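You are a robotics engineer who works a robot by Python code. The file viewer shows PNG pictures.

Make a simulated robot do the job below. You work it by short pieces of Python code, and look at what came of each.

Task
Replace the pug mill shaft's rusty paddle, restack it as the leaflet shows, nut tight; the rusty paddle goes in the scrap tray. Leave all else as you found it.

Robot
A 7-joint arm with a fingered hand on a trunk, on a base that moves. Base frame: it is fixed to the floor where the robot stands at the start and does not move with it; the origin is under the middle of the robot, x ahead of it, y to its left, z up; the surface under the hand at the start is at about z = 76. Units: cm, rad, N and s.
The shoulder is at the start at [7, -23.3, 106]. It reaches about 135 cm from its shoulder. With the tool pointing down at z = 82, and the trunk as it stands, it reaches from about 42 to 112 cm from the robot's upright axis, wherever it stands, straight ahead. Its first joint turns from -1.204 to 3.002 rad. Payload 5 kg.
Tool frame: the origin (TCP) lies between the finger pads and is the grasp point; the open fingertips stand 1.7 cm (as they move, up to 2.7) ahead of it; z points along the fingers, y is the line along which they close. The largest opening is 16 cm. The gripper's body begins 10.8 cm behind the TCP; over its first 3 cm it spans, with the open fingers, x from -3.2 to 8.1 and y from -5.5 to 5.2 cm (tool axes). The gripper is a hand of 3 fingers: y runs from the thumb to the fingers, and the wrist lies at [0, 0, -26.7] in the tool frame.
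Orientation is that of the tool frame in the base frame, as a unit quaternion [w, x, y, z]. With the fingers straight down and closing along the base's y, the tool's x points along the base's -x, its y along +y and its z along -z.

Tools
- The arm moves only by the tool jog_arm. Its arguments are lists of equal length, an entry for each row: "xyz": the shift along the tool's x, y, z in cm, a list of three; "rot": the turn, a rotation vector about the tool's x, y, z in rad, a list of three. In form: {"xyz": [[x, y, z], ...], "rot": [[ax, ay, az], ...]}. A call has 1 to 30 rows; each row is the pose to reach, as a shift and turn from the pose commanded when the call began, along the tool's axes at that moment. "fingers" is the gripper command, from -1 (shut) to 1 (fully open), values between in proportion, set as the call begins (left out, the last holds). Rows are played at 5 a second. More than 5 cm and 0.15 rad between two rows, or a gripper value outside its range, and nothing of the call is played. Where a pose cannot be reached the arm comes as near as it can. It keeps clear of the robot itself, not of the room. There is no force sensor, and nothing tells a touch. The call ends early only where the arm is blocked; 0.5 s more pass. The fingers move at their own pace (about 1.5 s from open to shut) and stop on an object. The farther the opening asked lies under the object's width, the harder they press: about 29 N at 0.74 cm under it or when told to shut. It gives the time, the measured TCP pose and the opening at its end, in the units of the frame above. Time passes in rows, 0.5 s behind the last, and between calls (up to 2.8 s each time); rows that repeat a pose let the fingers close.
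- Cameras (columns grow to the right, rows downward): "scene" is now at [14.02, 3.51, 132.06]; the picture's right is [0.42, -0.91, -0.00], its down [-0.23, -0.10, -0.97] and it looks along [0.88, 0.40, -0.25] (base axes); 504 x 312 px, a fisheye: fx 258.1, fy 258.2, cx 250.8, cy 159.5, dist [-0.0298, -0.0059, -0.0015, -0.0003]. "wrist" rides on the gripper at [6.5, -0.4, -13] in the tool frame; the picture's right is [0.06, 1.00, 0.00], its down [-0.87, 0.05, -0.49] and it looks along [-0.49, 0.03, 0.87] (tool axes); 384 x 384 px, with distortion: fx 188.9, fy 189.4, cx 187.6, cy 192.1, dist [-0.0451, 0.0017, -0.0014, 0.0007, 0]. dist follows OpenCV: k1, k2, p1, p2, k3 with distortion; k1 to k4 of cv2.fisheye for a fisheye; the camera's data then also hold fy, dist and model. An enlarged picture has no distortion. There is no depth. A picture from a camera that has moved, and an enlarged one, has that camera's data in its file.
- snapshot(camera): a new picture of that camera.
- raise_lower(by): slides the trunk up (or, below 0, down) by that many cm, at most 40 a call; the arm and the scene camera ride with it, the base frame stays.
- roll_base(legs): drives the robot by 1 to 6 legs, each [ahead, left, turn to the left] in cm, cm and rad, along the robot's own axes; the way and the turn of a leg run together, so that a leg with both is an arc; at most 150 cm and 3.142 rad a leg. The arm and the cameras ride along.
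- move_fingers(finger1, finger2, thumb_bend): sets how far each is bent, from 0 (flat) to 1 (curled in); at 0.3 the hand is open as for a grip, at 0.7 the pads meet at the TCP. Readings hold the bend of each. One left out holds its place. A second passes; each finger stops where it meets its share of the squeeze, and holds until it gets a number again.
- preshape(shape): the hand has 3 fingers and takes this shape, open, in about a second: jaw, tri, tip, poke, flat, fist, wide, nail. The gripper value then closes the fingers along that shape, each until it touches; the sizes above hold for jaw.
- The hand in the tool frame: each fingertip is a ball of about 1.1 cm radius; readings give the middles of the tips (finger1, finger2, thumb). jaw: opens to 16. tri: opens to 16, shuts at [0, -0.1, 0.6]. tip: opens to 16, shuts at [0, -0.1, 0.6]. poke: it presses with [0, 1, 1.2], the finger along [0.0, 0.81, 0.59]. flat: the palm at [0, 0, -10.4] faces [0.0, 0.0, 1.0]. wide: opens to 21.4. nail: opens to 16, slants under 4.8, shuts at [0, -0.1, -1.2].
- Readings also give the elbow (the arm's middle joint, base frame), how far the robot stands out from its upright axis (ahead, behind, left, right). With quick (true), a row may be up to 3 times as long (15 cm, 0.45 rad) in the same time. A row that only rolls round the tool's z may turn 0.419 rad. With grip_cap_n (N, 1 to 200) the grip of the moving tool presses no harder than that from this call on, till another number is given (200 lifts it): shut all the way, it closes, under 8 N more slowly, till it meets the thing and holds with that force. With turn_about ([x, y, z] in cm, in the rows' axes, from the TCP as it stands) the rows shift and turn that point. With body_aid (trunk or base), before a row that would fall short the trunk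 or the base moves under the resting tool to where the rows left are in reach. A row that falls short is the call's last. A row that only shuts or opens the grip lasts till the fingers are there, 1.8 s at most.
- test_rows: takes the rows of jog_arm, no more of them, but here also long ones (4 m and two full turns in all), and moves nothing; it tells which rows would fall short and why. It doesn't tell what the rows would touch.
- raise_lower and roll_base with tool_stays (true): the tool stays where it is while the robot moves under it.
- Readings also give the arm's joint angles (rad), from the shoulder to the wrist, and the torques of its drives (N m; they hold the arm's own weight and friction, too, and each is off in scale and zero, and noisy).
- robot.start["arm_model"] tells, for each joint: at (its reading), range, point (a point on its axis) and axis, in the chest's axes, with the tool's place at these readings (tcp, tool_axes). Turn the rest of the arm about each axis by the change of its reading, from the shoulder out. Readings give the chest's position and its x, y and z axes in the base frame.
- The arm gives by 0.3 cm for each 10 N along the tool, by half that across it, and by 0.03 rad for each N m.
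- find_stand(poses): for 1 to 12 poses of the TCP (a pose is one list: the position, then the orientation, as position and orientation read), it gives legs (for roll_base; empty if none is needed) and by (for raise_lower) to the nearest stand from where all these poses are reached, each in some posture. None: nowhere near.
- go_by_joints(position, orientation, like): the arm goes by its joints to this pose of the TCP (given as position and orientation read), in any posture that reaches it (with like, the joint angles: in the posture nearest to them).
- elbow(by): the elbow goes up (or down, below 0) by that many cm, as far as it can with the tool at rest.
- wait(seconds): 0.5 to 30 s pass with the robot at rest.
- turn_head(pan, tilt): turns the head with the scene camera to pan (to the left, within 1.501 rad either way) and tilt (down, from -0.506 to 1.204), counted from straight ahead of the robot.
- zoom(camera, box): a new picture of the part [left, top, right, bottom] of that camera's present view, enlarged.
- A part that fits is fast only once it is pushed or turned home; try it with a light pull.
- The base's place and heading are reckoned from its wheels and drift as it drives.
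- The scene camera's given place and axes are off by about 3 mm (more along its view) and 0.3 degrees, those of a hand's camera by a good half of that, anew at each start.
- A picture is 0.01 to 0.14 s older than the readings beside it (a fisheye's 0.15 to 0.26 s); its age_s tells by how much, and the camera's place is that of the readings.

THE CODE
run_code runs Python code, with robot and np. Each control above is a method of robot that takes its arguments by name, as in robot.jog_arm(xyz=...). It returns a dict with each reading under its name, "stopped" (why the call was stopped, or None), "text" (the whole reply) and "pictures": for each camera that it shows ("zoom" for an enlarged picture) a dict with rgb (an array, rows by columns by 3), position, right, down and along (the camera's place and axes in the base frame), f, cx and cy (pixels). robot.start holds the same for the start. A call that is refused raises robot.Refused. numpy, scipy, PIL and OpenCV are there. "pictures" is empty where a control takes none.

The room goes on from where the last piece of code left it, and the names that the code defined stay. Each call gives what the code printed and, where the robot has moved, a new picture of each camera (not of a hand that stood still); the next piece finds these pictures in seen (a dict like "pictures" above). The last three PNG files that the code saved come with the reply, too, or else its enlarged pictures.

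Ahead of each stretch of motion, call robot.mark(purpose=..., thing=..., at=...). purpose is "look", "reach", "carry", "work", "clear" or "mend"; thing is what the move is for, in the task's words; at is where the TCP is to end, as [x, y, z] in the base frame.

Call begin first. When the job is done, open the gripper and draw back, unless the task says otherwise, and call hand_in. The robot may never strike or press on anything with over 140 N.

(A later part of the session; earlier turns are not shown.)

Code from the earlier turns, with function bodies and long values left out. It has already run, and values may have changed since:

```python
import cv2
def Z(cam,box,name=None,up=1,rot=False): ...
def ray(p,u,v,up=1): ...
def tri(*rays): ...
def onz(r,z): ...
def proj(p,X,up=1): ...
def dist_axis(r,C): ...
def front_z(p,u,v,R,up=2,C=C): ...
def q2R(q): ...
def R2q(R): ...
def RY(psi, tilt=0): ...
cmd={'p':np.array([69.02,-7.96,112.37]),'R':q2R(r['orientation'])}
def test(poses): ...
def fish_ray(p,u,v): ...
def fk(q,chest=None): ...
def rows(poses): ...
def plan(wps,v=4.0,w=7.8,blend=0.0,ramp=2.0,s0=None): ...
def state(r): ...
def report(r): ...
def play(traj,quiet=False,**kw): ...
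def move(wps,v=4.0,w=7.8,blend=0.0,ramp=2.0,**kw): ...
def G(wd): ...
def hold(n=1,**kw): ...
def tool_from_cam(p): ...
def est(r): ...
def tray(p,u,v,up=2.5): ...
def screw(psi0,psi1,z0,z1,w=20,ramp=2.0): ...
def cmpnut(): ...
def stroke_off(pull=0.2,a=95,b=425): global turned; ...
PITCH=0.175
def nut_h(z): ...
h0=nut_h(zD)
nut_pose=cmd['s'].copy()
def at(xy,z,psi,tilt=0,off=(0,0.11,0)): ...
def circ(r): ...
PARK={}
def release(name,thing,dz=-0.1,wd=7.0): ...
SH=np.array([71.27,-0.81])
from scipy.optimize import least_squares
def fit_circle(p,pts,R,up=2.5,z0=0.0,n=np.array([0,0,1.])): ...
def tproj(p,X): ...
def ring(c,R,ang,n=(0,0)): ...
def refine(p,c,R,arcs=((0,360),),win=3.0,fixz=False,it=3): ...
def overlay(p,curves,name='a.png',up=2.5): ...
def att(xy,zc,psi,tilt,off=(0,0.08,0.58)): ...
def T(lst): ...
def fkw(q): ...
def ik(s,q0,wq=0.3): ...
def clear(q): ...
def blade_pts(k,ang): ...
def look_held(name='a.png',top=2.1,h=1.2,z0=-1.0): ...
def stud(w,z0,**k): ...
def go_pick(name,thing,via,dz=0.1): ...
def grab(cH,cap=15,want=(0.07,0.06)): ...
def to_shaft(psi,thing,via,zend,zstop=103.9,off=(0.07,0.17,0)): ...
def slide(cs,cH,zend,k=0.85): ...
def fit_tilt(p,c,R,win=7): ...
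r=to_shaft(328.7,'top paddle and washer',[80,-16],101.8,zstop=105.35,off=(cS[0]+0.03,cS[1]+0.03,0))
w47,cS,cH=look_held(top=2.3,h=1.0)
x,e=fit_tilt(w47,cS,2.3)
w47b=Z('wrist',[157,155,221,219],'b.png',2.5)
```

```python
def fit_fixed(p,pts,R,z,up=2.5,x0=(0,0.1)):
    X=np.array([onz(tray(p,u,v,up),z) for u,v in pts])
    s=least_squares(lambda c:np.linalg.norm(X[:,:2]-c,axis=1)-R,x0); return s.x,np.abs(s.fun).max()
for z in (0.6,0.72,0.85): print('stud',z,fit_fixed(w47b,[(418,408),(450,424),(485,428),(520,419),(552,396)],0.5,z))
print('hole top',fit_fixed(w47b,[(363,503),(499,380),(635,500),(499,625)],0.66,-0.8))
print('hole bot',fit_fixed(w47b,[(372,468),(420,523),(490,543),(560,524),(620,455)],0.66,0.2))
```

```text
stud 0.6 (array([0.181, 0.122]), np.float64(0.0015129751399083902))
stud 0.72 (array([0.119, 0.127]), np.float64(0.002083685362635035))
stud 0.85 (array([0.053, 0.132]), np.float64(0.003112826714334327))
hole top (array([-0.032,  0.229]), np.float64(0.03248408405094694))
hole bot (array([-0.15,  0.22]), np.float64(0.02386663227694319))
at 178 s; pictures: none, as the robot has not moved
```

```python
hb=np.array([-0.1,0.22,0.2])
axis=cmd['p']+RY(328.7).apply([0.09,0.135,0]); z0=cmd['p'][2]-hb[2]
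wp=[att(axis,z,328.7,-2.5,off=hb) for z in (z0-0.1,z0-0.3,z0-0.8,z0-1.3,z0-1.6)]
r=play(wp); print(circ(r))
w48=Z('wrist',[157,155,221,219],'a.png',2)
z48=Z('scene',[215,80,265,130],'b.png',2)
```

```text
t 179.6 stopped None | cmd [ 71.585  -0.677 103.754 328.7    -2.5  ] meas [ 71.71  -0.69 103.76] err [ 0.125 -0.013  0.006] rot err [ 0.     0.002 -0.   ]
  grip 3.62 bend [0.61, 0.6, 0.61] tips [[1.5, 2.87, 0.56], [-1.44, 2.99, 0.61], [0.05, -2.91, 0.49]]
  q [2.452, 0.265, -2.11, 1.763, -1.171, 0.735, -1.182] tau [48.03, 4.67, 15.52, -19.39, -0.06, 0.01, 0.5] chest [0.38, -0.33, 105.9]
(array([-0.082,  0.195]), np.float64(3.107689428370891))
at 180 s; pictures: scene, wrist, a.png, b.png
```

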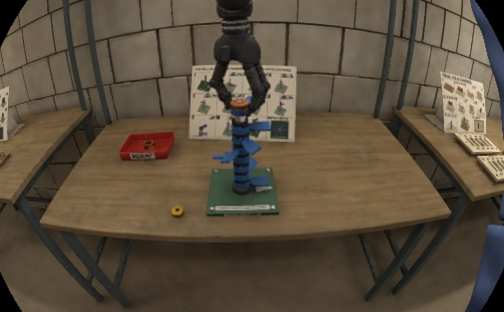

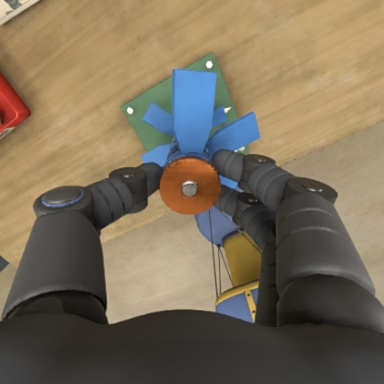

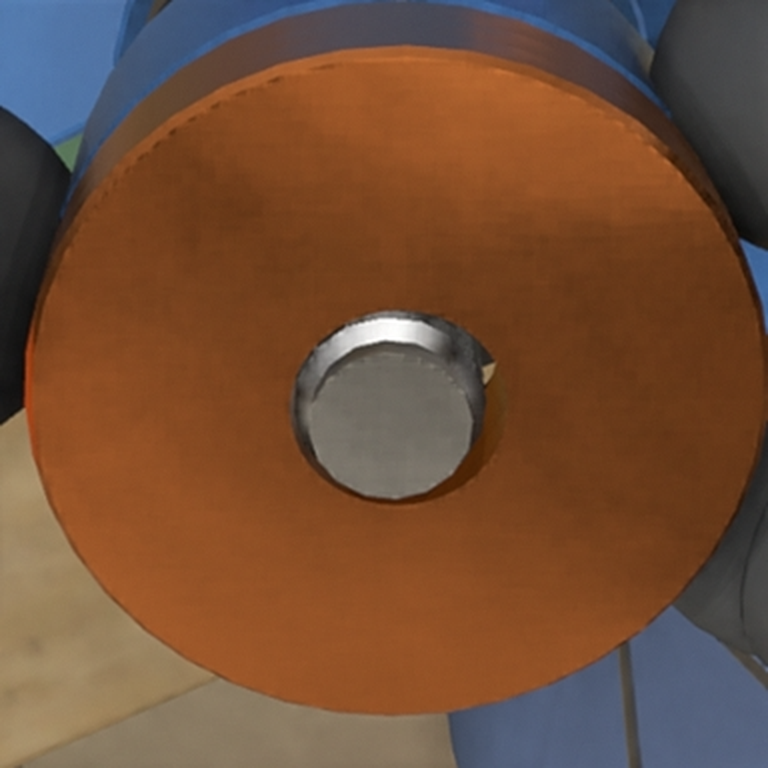

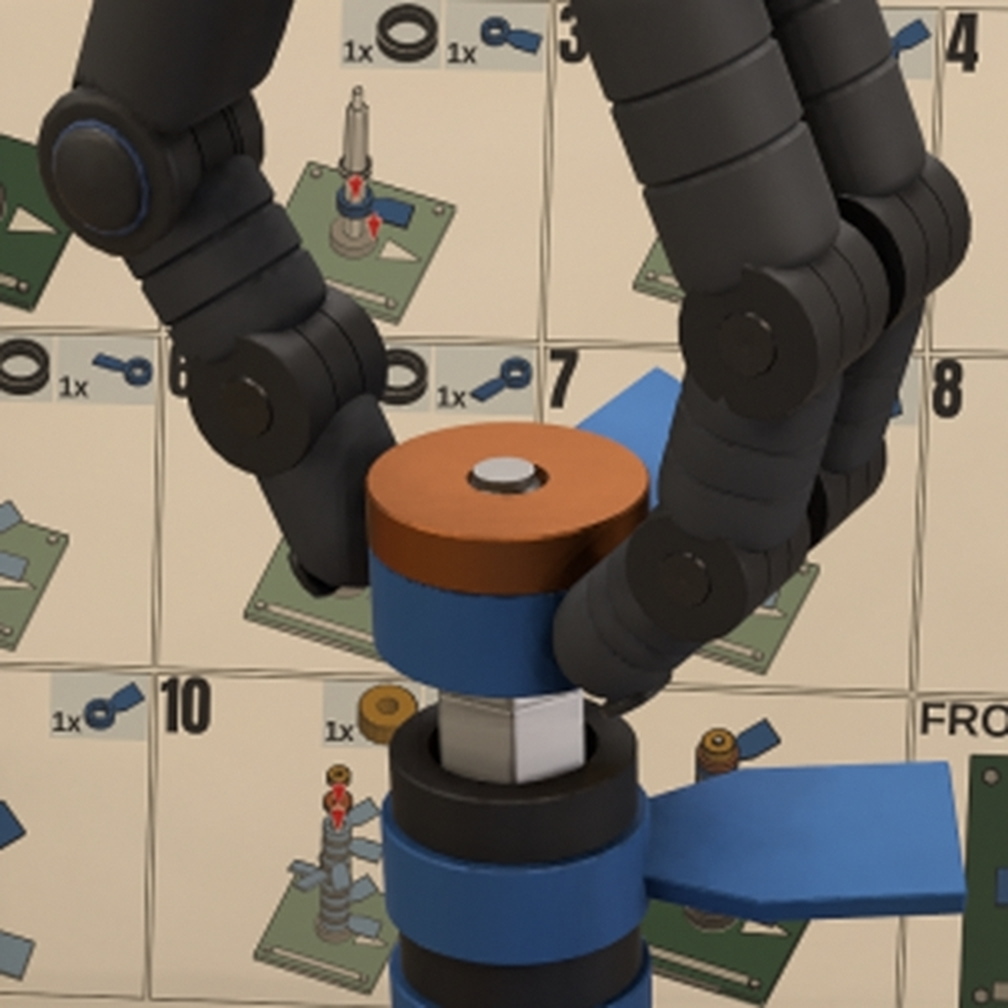

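```python
s=cmd['s'].copy(); s[:3]+=RY(328.7).apply([0,-0.04,0]); s[2]=101.8
r=move([s],v=0.7,ramp=1); print(circ(r))
z49=Z('scene',[222,96,258,132],'b.png',2)
```

```text
t 180.6 stopped None | cmd [ 71.606  -0.643 101.8   328.7    -2.5  ] meas [ 71.67  -0.59 101.94] err [0.064 0.053 0.14 ] rot err [0.001 0.004 0.001]
  grip 3.62 bend [0.61, 0.6, 0.61] tips [[1.5, 2.87, 0.56], [-1.48, 3.08, 0.58], [0.05, -2.91, 0.49]]
  q [2.429, 0.269, -2.108, 1.778, -1.161, 0.709, -1.164] tau [47.15, 4.24, 13.76, -20.55, -0.15, -0.75, 0.45] chest [0.35, -0.32, 105.91]
(array([-0.184,  0.221]), np.float64(3.1393457586281843))
at 181 s; pictures: scene, wrist, b.png
```

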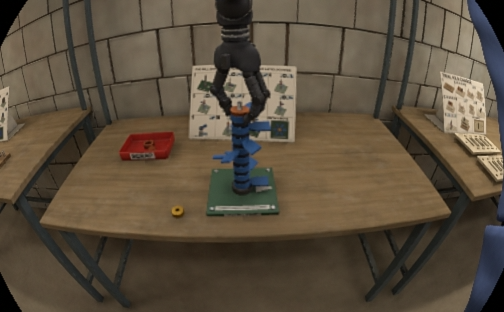

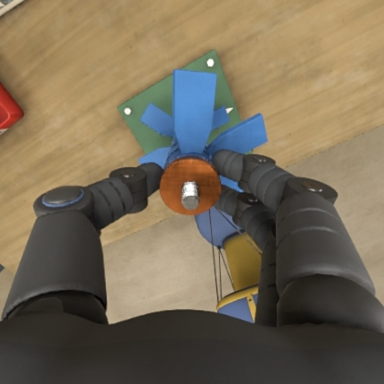

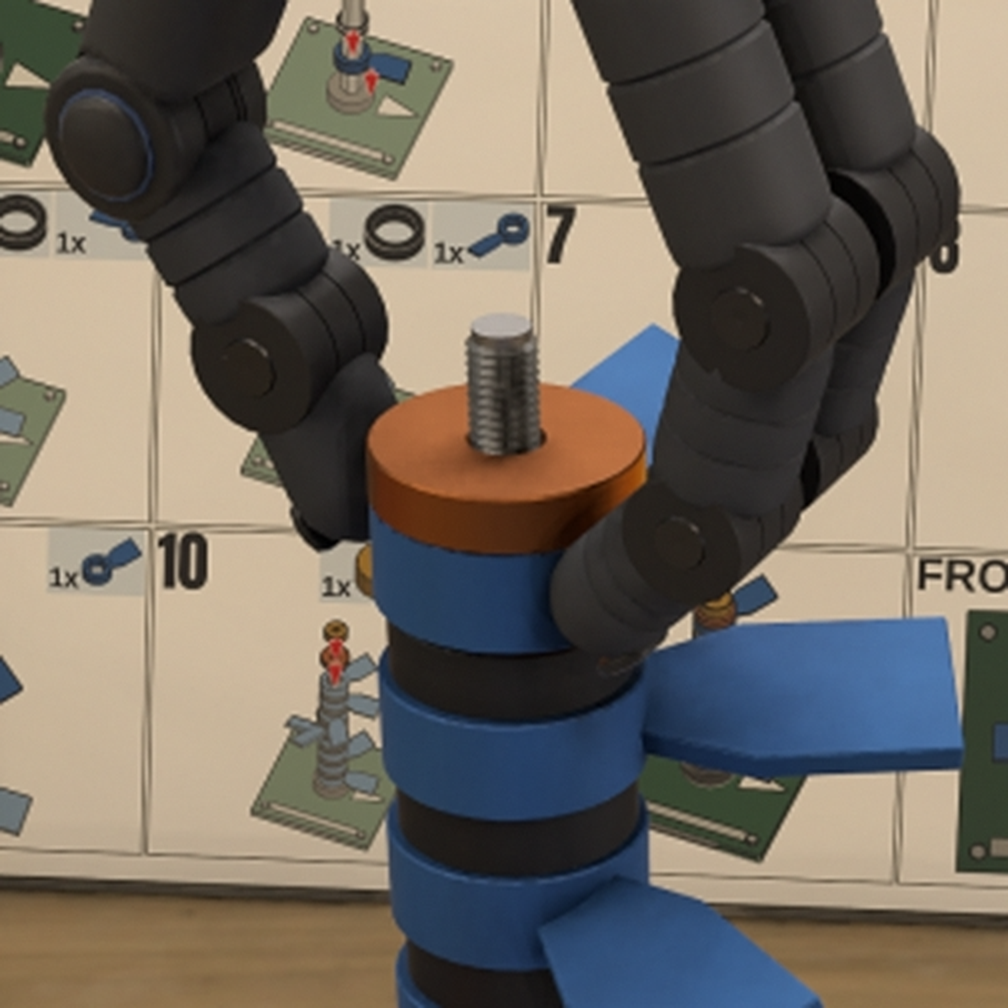

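```python
r=release('x','top paddle and washer',dz=0)
PARK['nut']=np.array([nut_pose[0]+0.05,nut_pose[1]-0.1,77.75,385,0])
r=go_pick('nut','nut',[64,15],dz=0.05)
w50=Z('wrist',[135,125,245,235],'a.png',2.5)
z50=Z('scene',[222,96,258,132],'b.png',2)
```

```text
t 185.6 stopped None | cmd [ 62.38  17.51  77.8  385.     0.  ] meas [62.67 17.46 77.87] err [ 0.29 -0.05  0.07] rot err [-0.004 -0.001 -0.003]
  grip 6.97 bend [0.52, 0.52, 0.53] tips [[1.5, 4.6, 0.59], [-1.5, 4.51, 0.59], [0.01, -4.73, 0.44]]
  q [2.194, -0.03, -2.129, 1.876, -0.857, 0.433, -1.689] tau [45.44, 13.27, 12.78, -14.05, 0.28, 0.15, 0.32] chest [0.59, -0.15, 106.0]
at 186 s; pictures: scene, wrist, a.png, b.png
```

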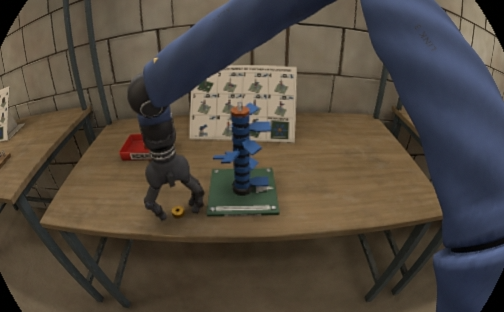

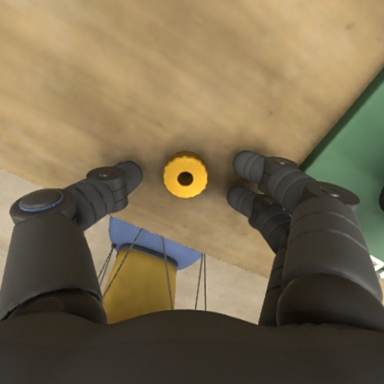

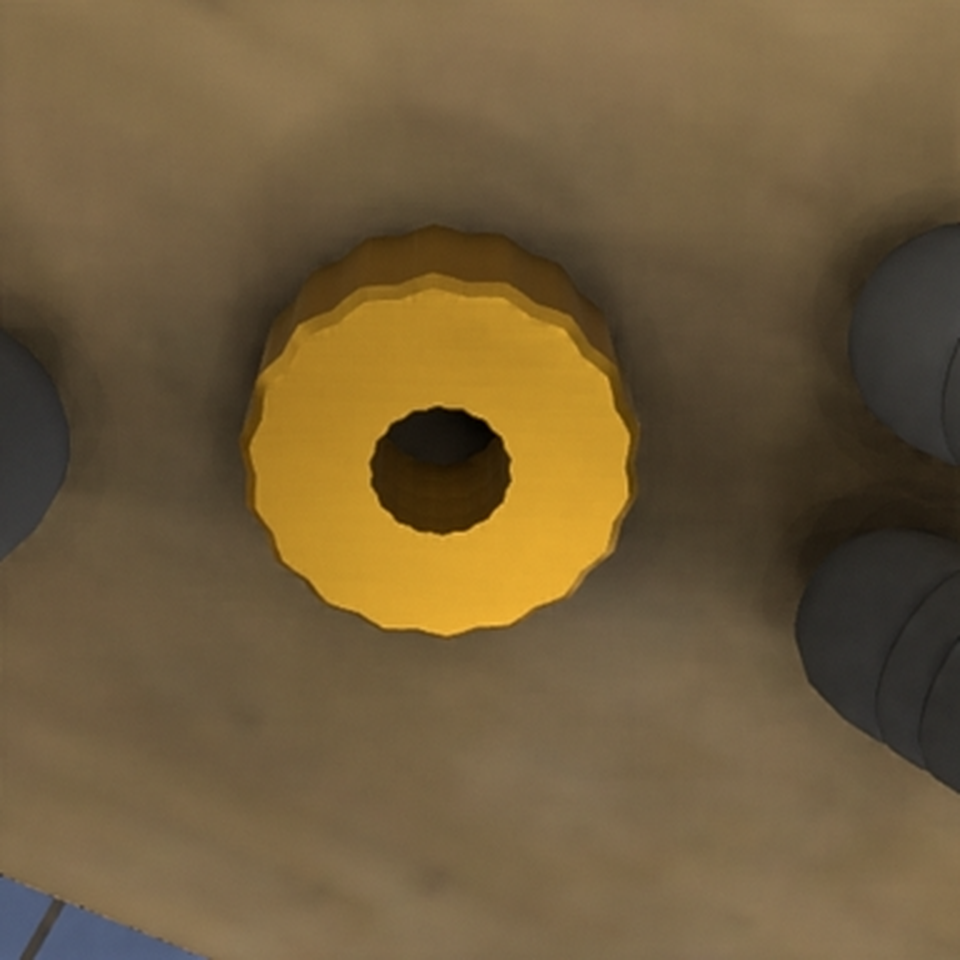

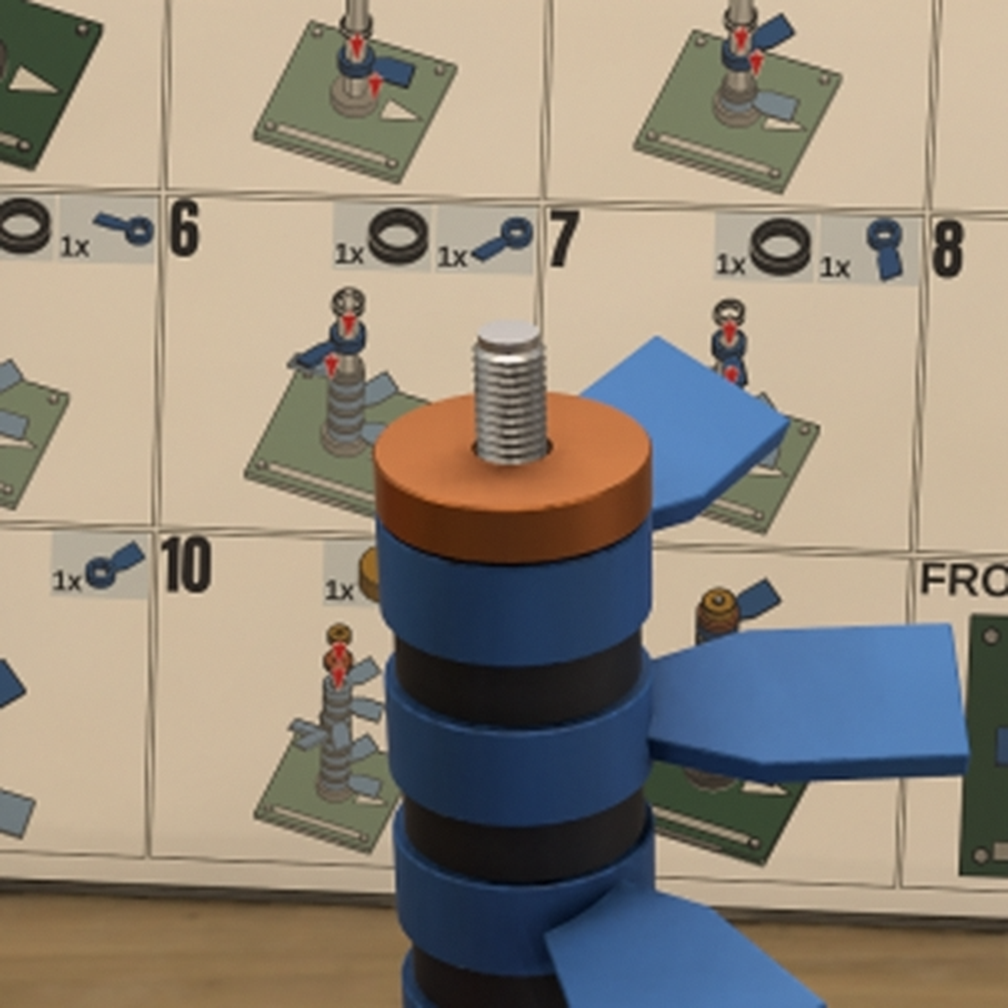

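```python
cn=onz(tray(w50,441,470),0.33); print(cn, fit_circle(w50,[(371,470),(441,406),(511,470),(441,535)],0.645))
s=cmd['s'].copy(); s[:3]+=RY(s[3]).apply([cn[0]-0.0,cn[1]-0.08,0.1])
play([s],quiet=True)
r=play([s]*7,fingers=-1,grip_cap_n=15); print(circ(r))
w51=Z('wrist',[157,148,221,212],'a.png',2.5)
```

```text
[ 0.218 -0.156  0.33 ] (array([ 0.188, -0.155,  0.353]), np.float64(0.00608212996396984))
t 188.2 stopped None | cmd [ 62.478  17.816  77.7   385.      0.   ] meas [62.66 17.68 77.72] err [ 0.182 -0.136  0.02 ] rot err [ 0.     0.    -0.005]
  grip 3.21 bend [0.63, 0.61, 0.62] tips [[1.49, 2.4, 0.63], [-1.48, 2.9, 0.59], [0.04, -2.74, 0.44]]
  q [2.19, -0.03, -2.128, 1.869, -0.855, 0.435, -1.691] tau [43.16, 10.09, 12.27, -13.19, 0.81, 0.53, 0.4] chest [0.59, -0.17, 106.0]
(array([-0.414,  0.163]), np.float64(2.9377867163979845))
at 188 s; pictures: scene, wrist, a.png
```

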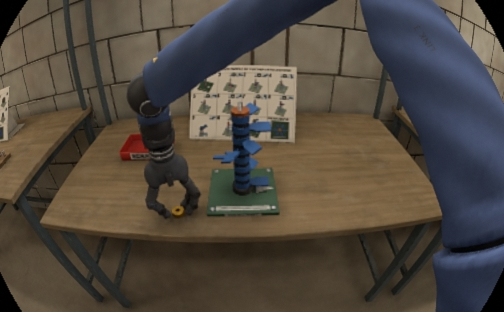

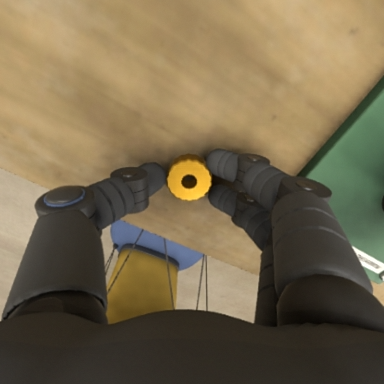

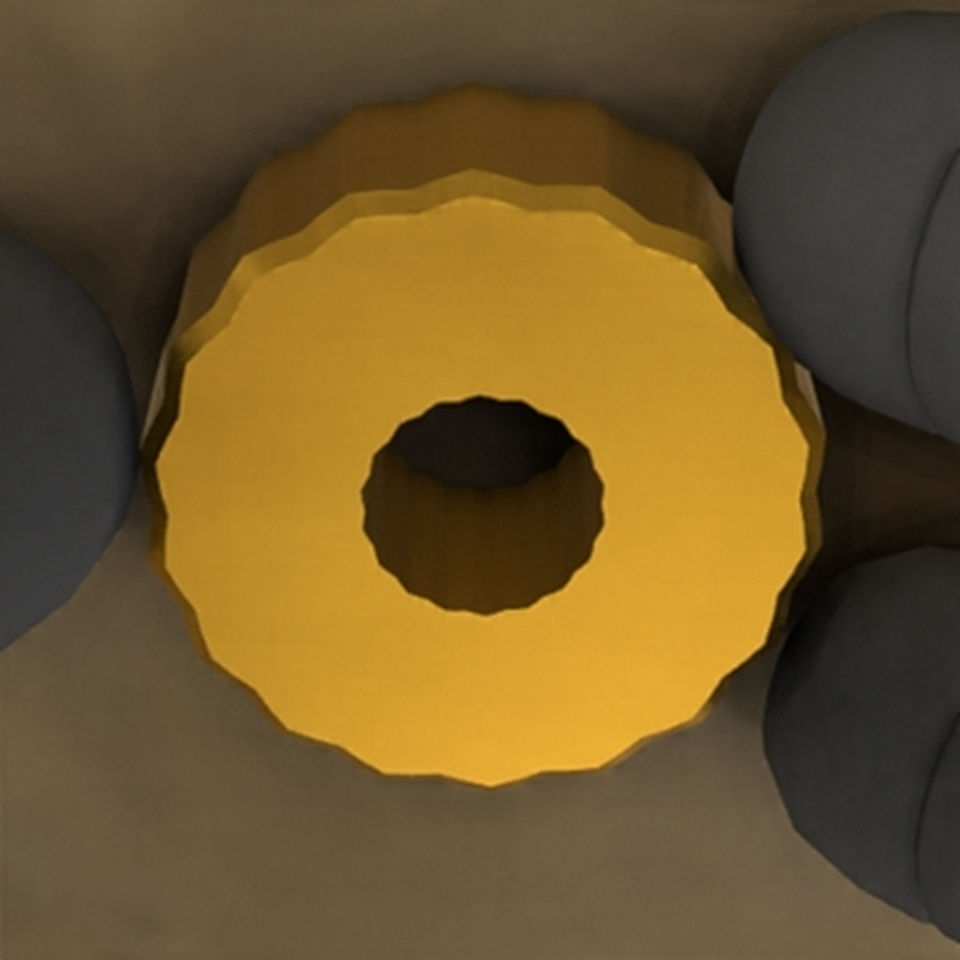

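```python
s=cmd['s'].copy(); s[2]+=0.15
r=play([s]*3); print(circ(r))
w51=Z('wrist',[157,148,221,212],'a.png',2.5)
```

```text
t 189.3 stopped None | cmd [ 62.478  17.816  77.85  385.      0.   ] meas [62.63 17.78 77.72] err [ 0.152 -0.036 -0.13 ] rot err [-0.003 -0.003 -0.003]
  grip 2.71 bend [0.65, 0.64, 0.63] tips [[1.48, 2.18, 0.6], [-1.56, 2.41, 0.55], [-0.07, -2.5, 0.44]]
  q [2.194, -0.031, -2.126, 1.873, -0.857, 0.433, -1.689] tau [47.62, 13.18, 13.53, -13.97, 0.04, 0.49, 0.34] chest [0.63, -0.14, 105.99]
(array([-0.203,  0.141]), np.float64(2.644069105954181))
at 189 s; pictures: scene, wrist, a.png
```

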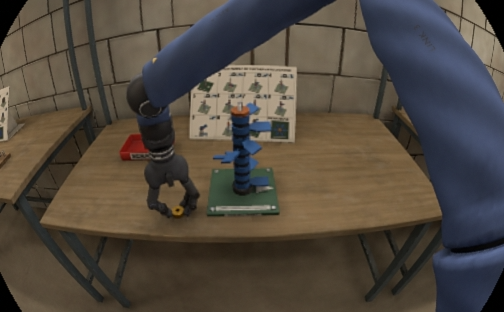

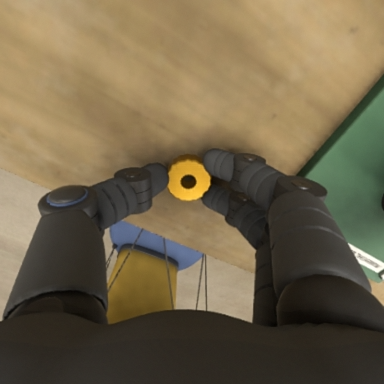

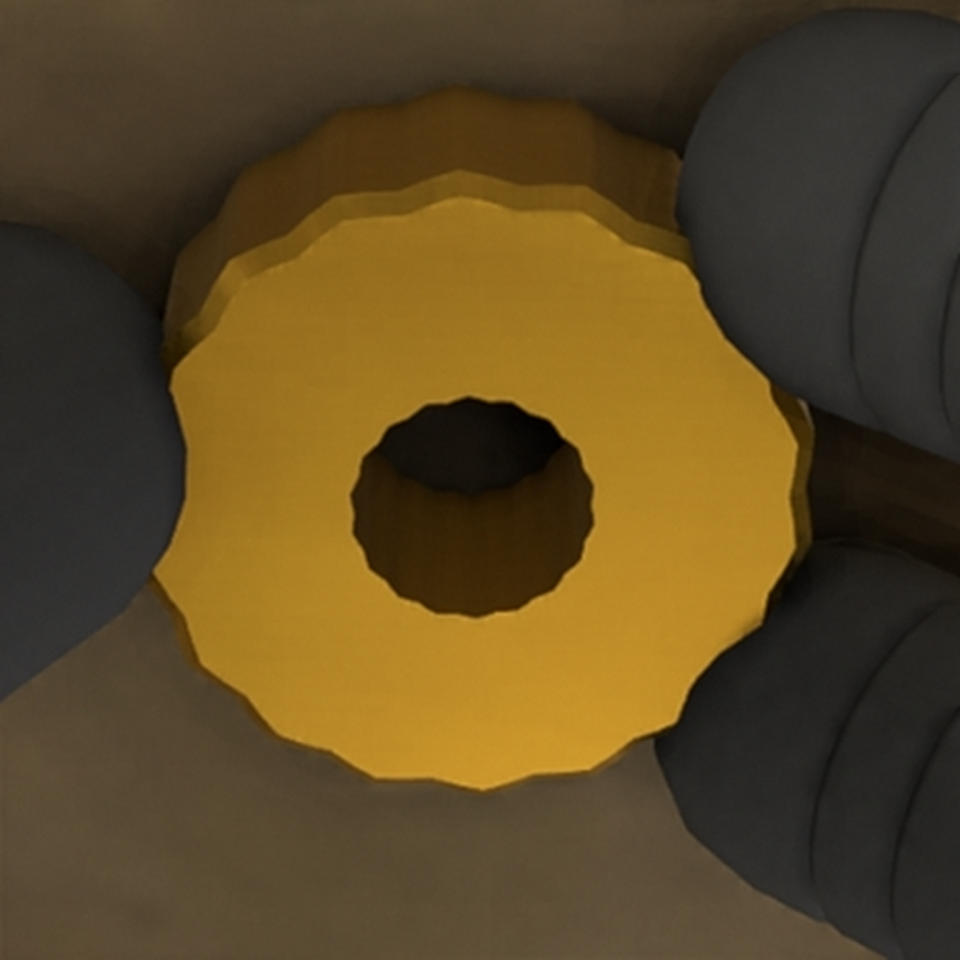

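```python
cn,e=fit_circle(w51,[(351,500),(469,397),(594,512),(477,617)],0.645); print(cn,e)
off=(cn[0],cn[1],0)
g=at(SH+[0.0,0.03],106.9,425,off=off)
robot.mark(purpose='carry',thing='nut',at=[float(g[0]),float(g[1]),105.3])
s=cmd['s'].copy(); s[2]=95; s[3]=400
tr=plan([s,[64,15,109,415,0],g[:2]+[109,425,0],g],v=[4.2,4.2,3.5,1.3],blend=0.4,ramp=2.2)
r=play(tr); print(circ(r))
w52=Z('wrist',[150,120,230,200+10],'a.png',2.5)
z52=Z('scene',[215,80,265,130],'b.png',2)
```

```text
[0.002 0.098 0.231] 0.0028062292275486955
t 193.2 stopped None | cmd [ 71.18   -0.741 106.9   425.      0.   ] meas [ 71.25  -0.82 106.86] err [ 0.07  -0.079 -0.04 ] rot err [-0.004  0.002 -0.   ]
  grip 2.7 bend [0.65, 0.64, 0.63] tips [[1.48, 2.18, 0.6], [-1.48, 2.27, 0.58], [-0.07, -2.5, 0.44]]
  q [2.634, 0.168, -2.363, 1.758, -0.846, 0.929, -2.77] tau [41.85, 5.7, 10.18, -21.19, 0.05, 0.3, 0.42] chest [0.48, -0.24, 105.81]
(array([-0.065,  0.095]), np.float64(2.594948891883211))
at 193 s; pictures: scene, wrist, a.png, b.png
```

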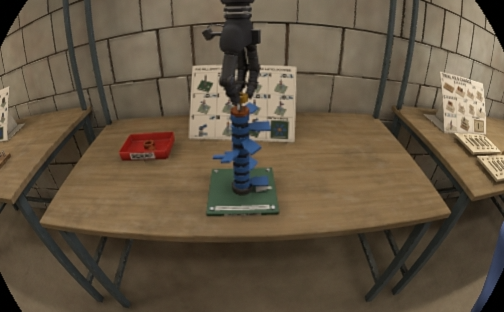

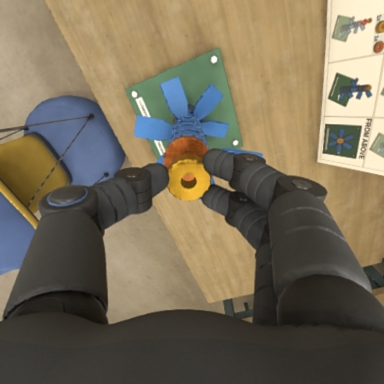

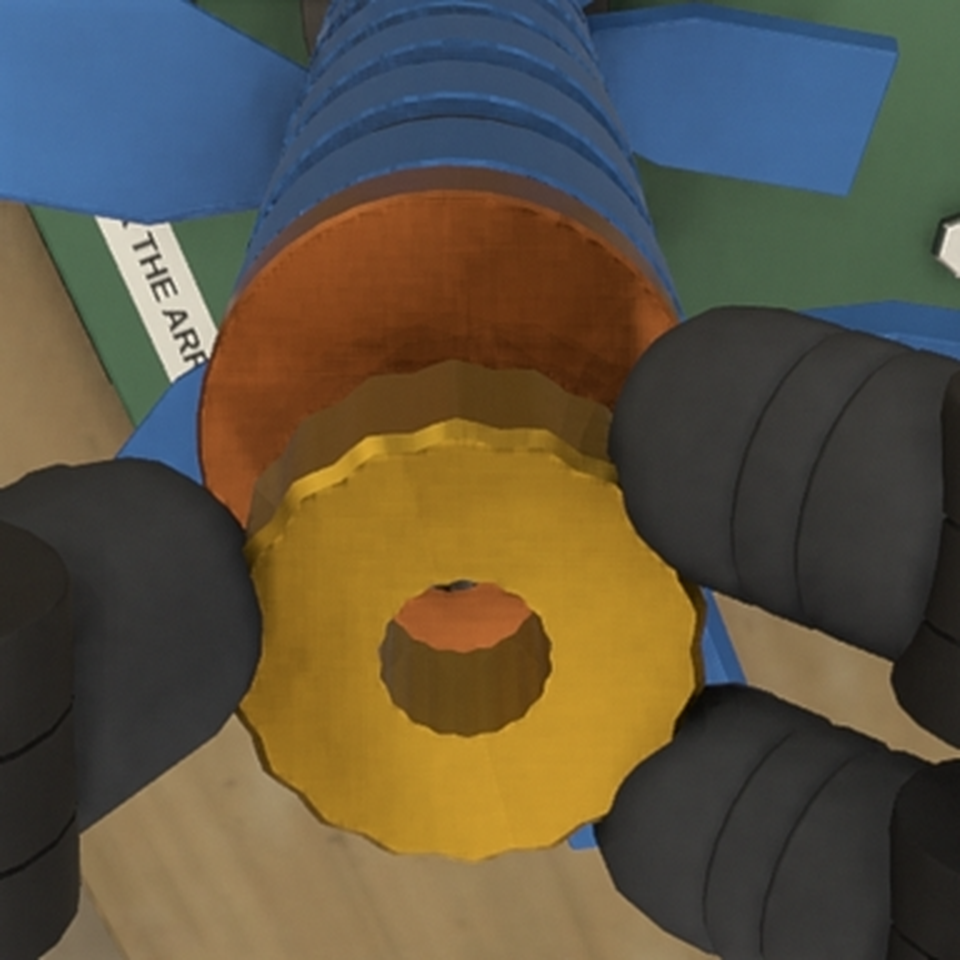

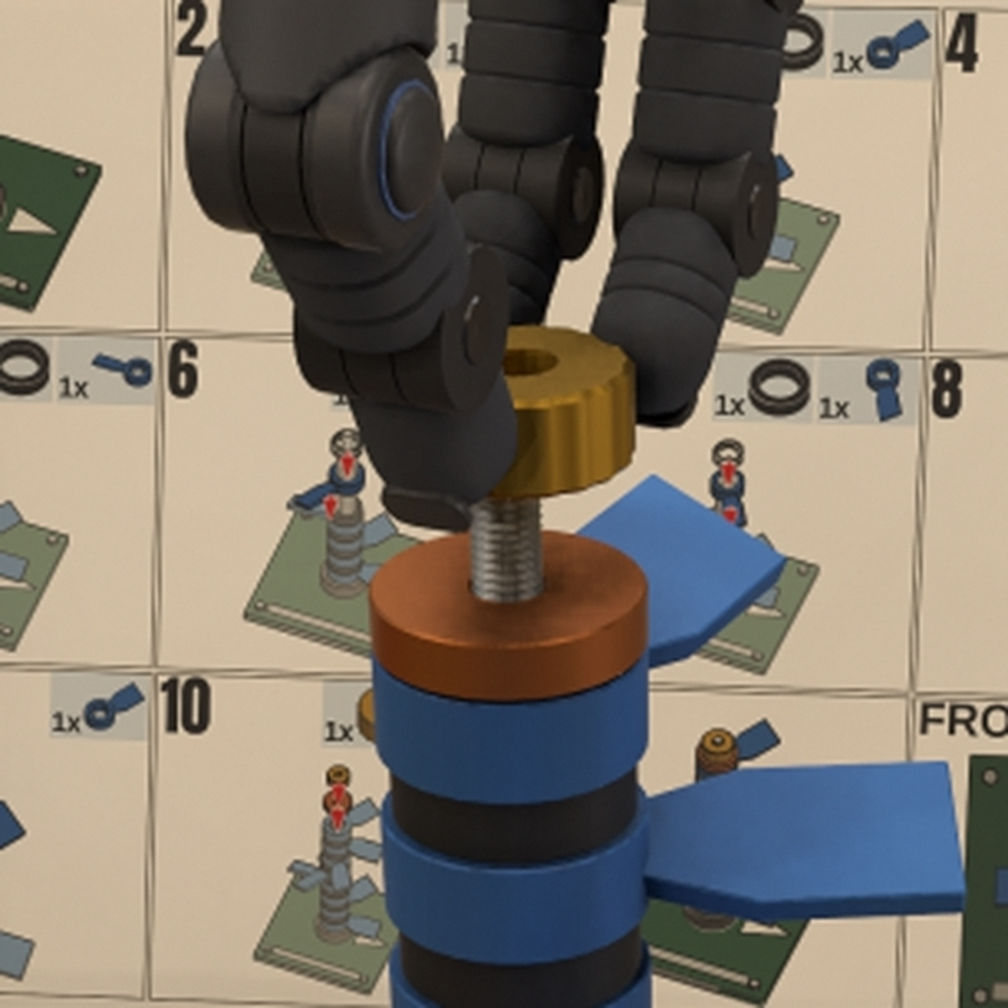

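```python
cn,e=fit_circle(w52,[(380,655),(462,580),(552,660),(468,737)],0.645); print('nut',cn,e)
c0,_=fit_circle(w52,[(198,420),(235,300),(440,192),(660,295),(215,495)],2.3,z0=4.1); cW,e=refine(w52,c0,2.3,arcs=((-110,45),),win=3); print('washer',c0,cW,e)
cW2,e=refine(w52,[cW[0],cW[1],4.18],2.3,arcs=((-110,45),),win=4,fixz=True); print(cW2,e)
print('stud far edge',onz(tray(w52,455,592),2.27))
print('hole bottom',fit_fixed(w52,[(397,620),(430,645),(470,652),(510,640),(532,615)],0.645,cn[2]+1.55))
print(RY(425).apply(cW2-cn))
```

```text
nut [0.02  0.109 0.231] 0.005696030319338741
washer [ 0.164 -0.029  4.483] [ 0.124 -0.071  4.547] 0.006029194280197991
[ 0.227 -0.033  4.18 ] 0.003982110695972985
stud far edge [-0.358  0.051  2.27 ]
hole bottom (array([-0.034,  0.1  ]), np.float64(0.010270663362889176))
[-0.041  0.248 -3.949]
at 193 s; pictures: none, as the robot has not moved
```

```python
s=cmd['s'].copy(); s[0]+=-0.01; s[1]+=0.25
wp=[]
for z in (106.85,106.7,106.35,106.0,105.7,105.45,105.3):
    a=s.copy(); a[2]=z; wp.append(a)
r=play(wp); print(circ(r))
z53,w53=cmpnut(); print(nut_h(z53)-h0)
```

```text
t 194.7 stopped None | cmd [ 71.17   -0.491 105.3   425.      0.   ] meas [ 71.29  -0.67 105.27] err [ 0.12  -0.179 -0.03 ] rot err [-0.003  0.001 -0.   ]
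  grip 2.71 bend [0.65, 0.64, 0.63] tips [[1.48, 2.18, 0.6], [-1.43, 2.35, 0.61], [-0.07, -2.5, 0.44]]
  q [2.618, 0.169, -2.356, 1.773, -0.838, 0.899, -2.752] tau [37.87, 5.38, 10.46, -18.55, 0.14, 1.18, 0.65] chest [0.49, -0.24, 105.82]
(array([-0.101,  0.107]), np.float64(2.607152977276719))
0.7243816254416959
at 195 s; pictures: scene, wrist, a.png, b.png
```

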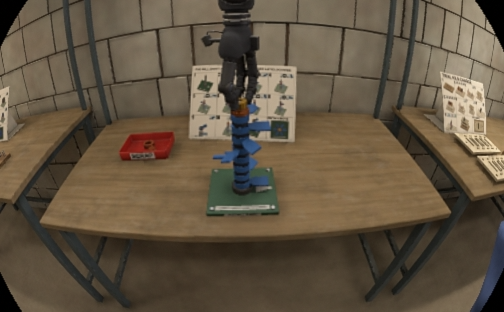

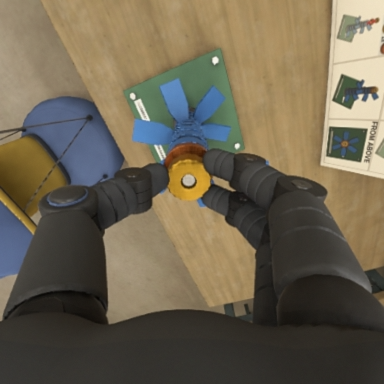

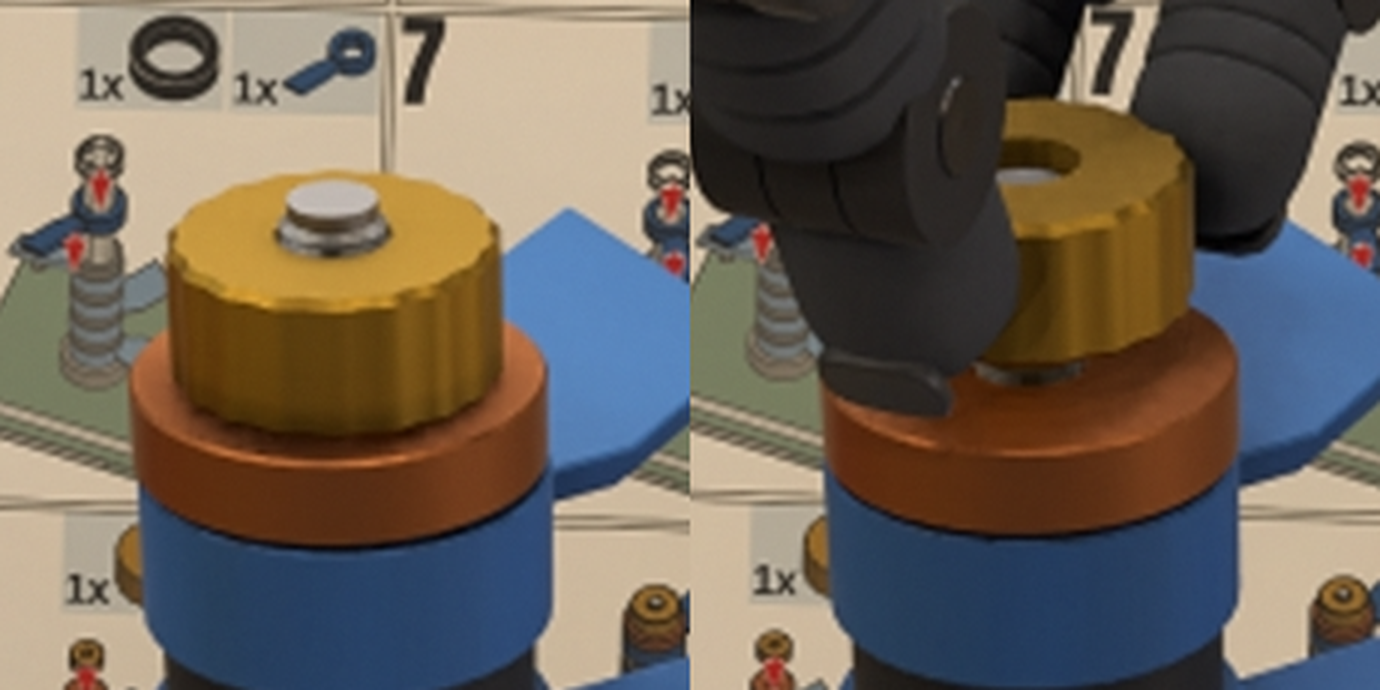

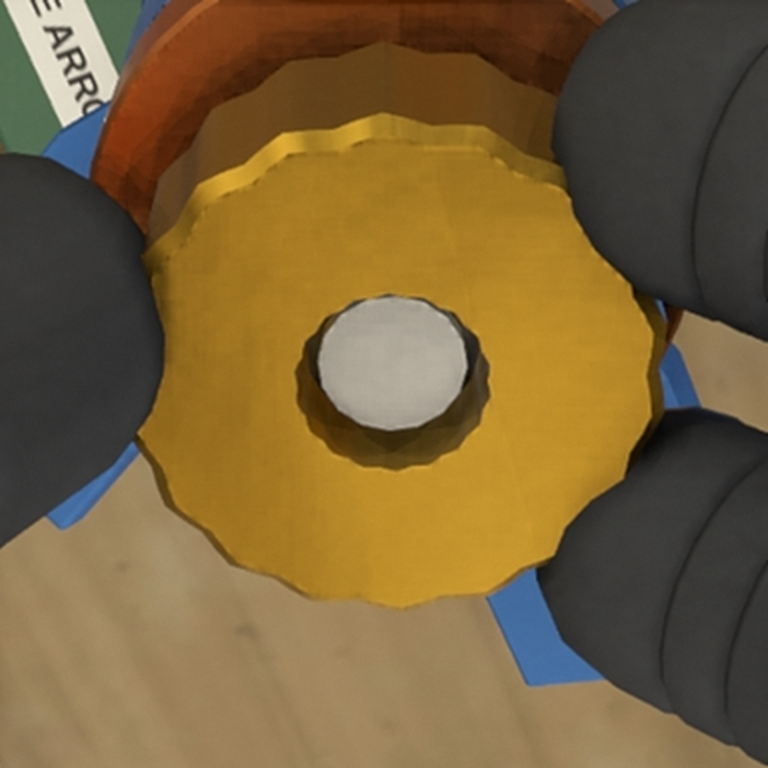

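```python
robot.mark(purpose='work',thing='nut',at=[71.32,-0.7,104.45])
AX=np.array([71.32,-0.68]); OFF=np.array([0,0.12,0])
r=play(screw(425,105,105.28,105.28-320/360*PITCH,w=18),grip_cap_n=200); print(circ(r))
z54,w54=cmpnut(); print(nut_h(z54)-h0)
```

```text
t 199.0 stopped None | cmd [ 71.204  -0.711 105.124 105.      0.   ] meas [ 71.29  -0.71 105.14] err [0.086 0.001 0.016] rot err [ 0.004  0.002 -0.004]
  grip 2.66 bend [0.65, 0.64, 0.63] tips [[1.47, 2.11, 0.51], [-1.46, 2.19, 0.61], [-0.07, -2.5, 0.44]]
  q [2.416, 0.291, -2.042, 1.73, -1.26, 0.761, 2.676] tau [45.79, 4.2, 13.5, -19.9, -0.1, -0.66, 0.36] chest [0.47, -0.25, 105.86]
(array([-0.052,  0.056]), np.float64(2.556328334980292))
Traceback (most recent call last):
  File "code74", line 5, in <module>
    z54,w54=cmpnut(); print(nut_h(z54)-h0)
                            ~~~~~^^^^^
  File "code22", line 8, in nut_h
    yb=np.where(y)[0].max(); bt=np.where(b&(np.arange(270)>yb))[0].min()
ValueError: zero-size array to reduction operation maximum which has no identity
at 199 s; pictures: scene, wrist, a.png, b.png
```

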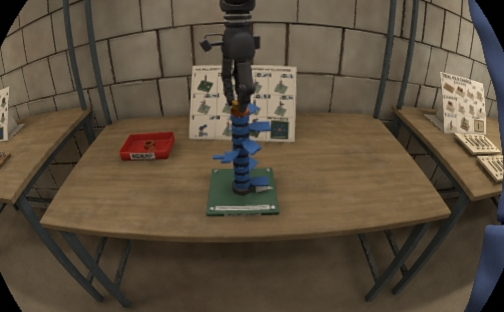

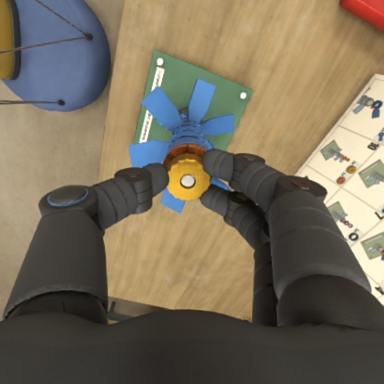

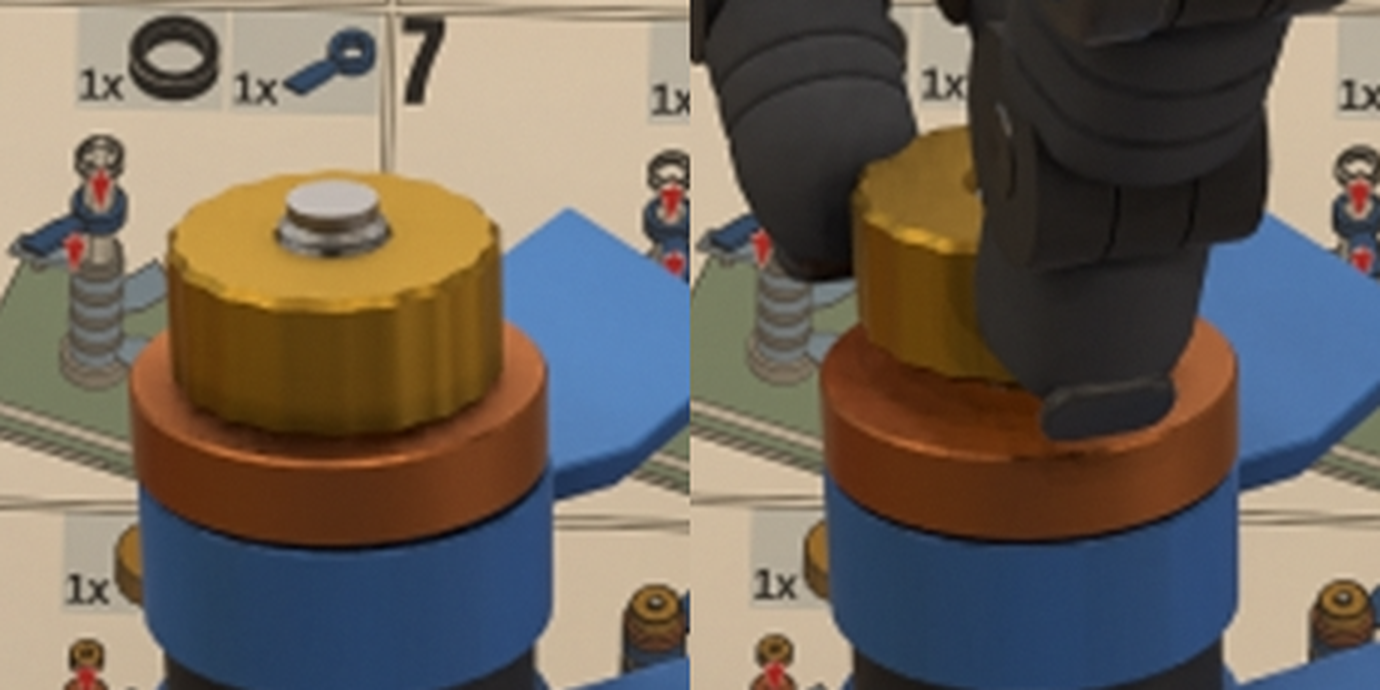

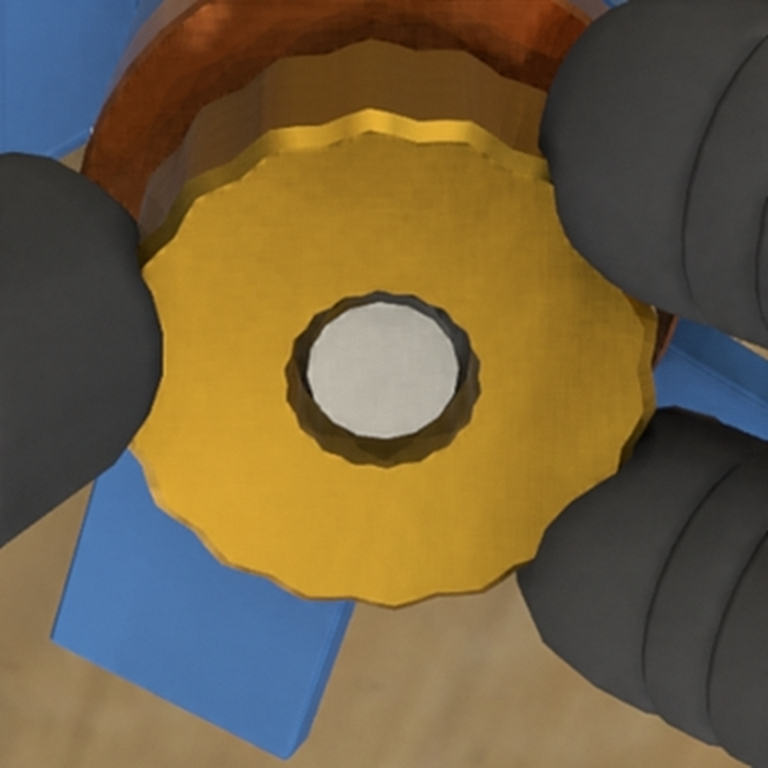

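```python
def nut_h2(z,cols=range(205,225,3)):
    hsv=cv2.cvtColor(z['rgb'],cv2.COLOR_RGB2HSV); out=[]
    for c in cols:
        col=hsv[60:330,c]; y=(col[:,0]>=16)&(col[:,0]<=32)&(col[:,1]>170)
        b=(col[:,0]>95)&(col[:,0]<120)&(col[:,1]>110)&(col[:,2]>50)
        if not y.any(): continue
        yt=np.where(y)[0].min(); bt=np.where(b&(np.arange(270)>yt+50))[0].min(); out.append(bt-yt)
    return np.median(out)/28.3
hN=0.58
def stroke_on(a=428,b=100,w=23):
    global hN
    z=104.47+hN
    play(np.vstack([[cmd['s']],screw(cmd['s'][3],a,cmd['s'][2],z,w=23)]),fingers=G(5.0),quiet=True)
    dz=min(hN,(a-b)/360*PITCH)
    r=play(np.vstack([[cmd['s']],screw(a,b,z,z-dz,w=w)]),fingers=-1); hN-=dz
    return r
for i in range(3):
    r=stroke_on(); z55,w55=cmpnut(); print(hN)
```

```text
t 209.2 stopped None | cmd [ 71.202  -0.701 104.891 100.      0.   ] meas [ 71.35  -0.69 104.88] err [ 0.148  0.011 -0.011] rot err [ 0.003  0.003 -0.006]
  grip 2.65 bend [0.66, 0.65, 0.62] tips [[1.48, 1.91, 0.62], [-1.47, 2.13, 0.61], [0.07, -2.56, 0.39]]
  q [2.417, 0.286, -2.054, 1.731, -1.244, 0.759, 2.772] tau [46.77, 2.7, 15.88, -18.89, 1.02, -0.02, 0.5] chest [0.51, -0.25, 106.05]
0.4205555555555555
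t 219.2 stopped None | cmd [ 71.202  -0.701 104.731 100.      0.   ] meas [ 71.25  -0.61 104.65] err [ 0.048  0.091 -0.081] rot err [-0.003 -0.    -0.003]
  grip 2.71 bend [0.66, 0.64, 0.62] tips [[1.51, 1.93, 0.45], [-1.47, 2.19, 0.58], [-0.04, -2.51, 0.49]]
  q [2.417, 0.288, -2.053, 1.735, -1.246, 0.757, 2.773] tau [45.31, 6.44, 12.3, -20.57, -1.3, -1.13, 0.5] chest [0.45, -0.15, 105.77]
0.26111111111111107
t 229.2 stopped None | cmd [ 71.202  -0.701 104.572 100.      0.   ] meas [ 71.39  -0.73 104.57] err [ 0.188 -0.029 -0.002] rot err [ 0.002 -0.007  0.005]
  grip 2.65 bend [0.66, 0.65, 0.62] tips [[1.51, 1.84, 0.66], [-1.49, 2.13, 0.59], [0.0, -2.59, 0.38]]
  q [2.417, 0.291, -2.053, 1.74, -1.239, 0.749, 2.77] tau [45.19, 4.99, 14.37, -18.38, -0.73, 0.29, 0.55] chest [0.33, -0.34, 105.99]
0.10166666666666663
at 229 s; pictures: scene, wrist, a.png, b.png
```

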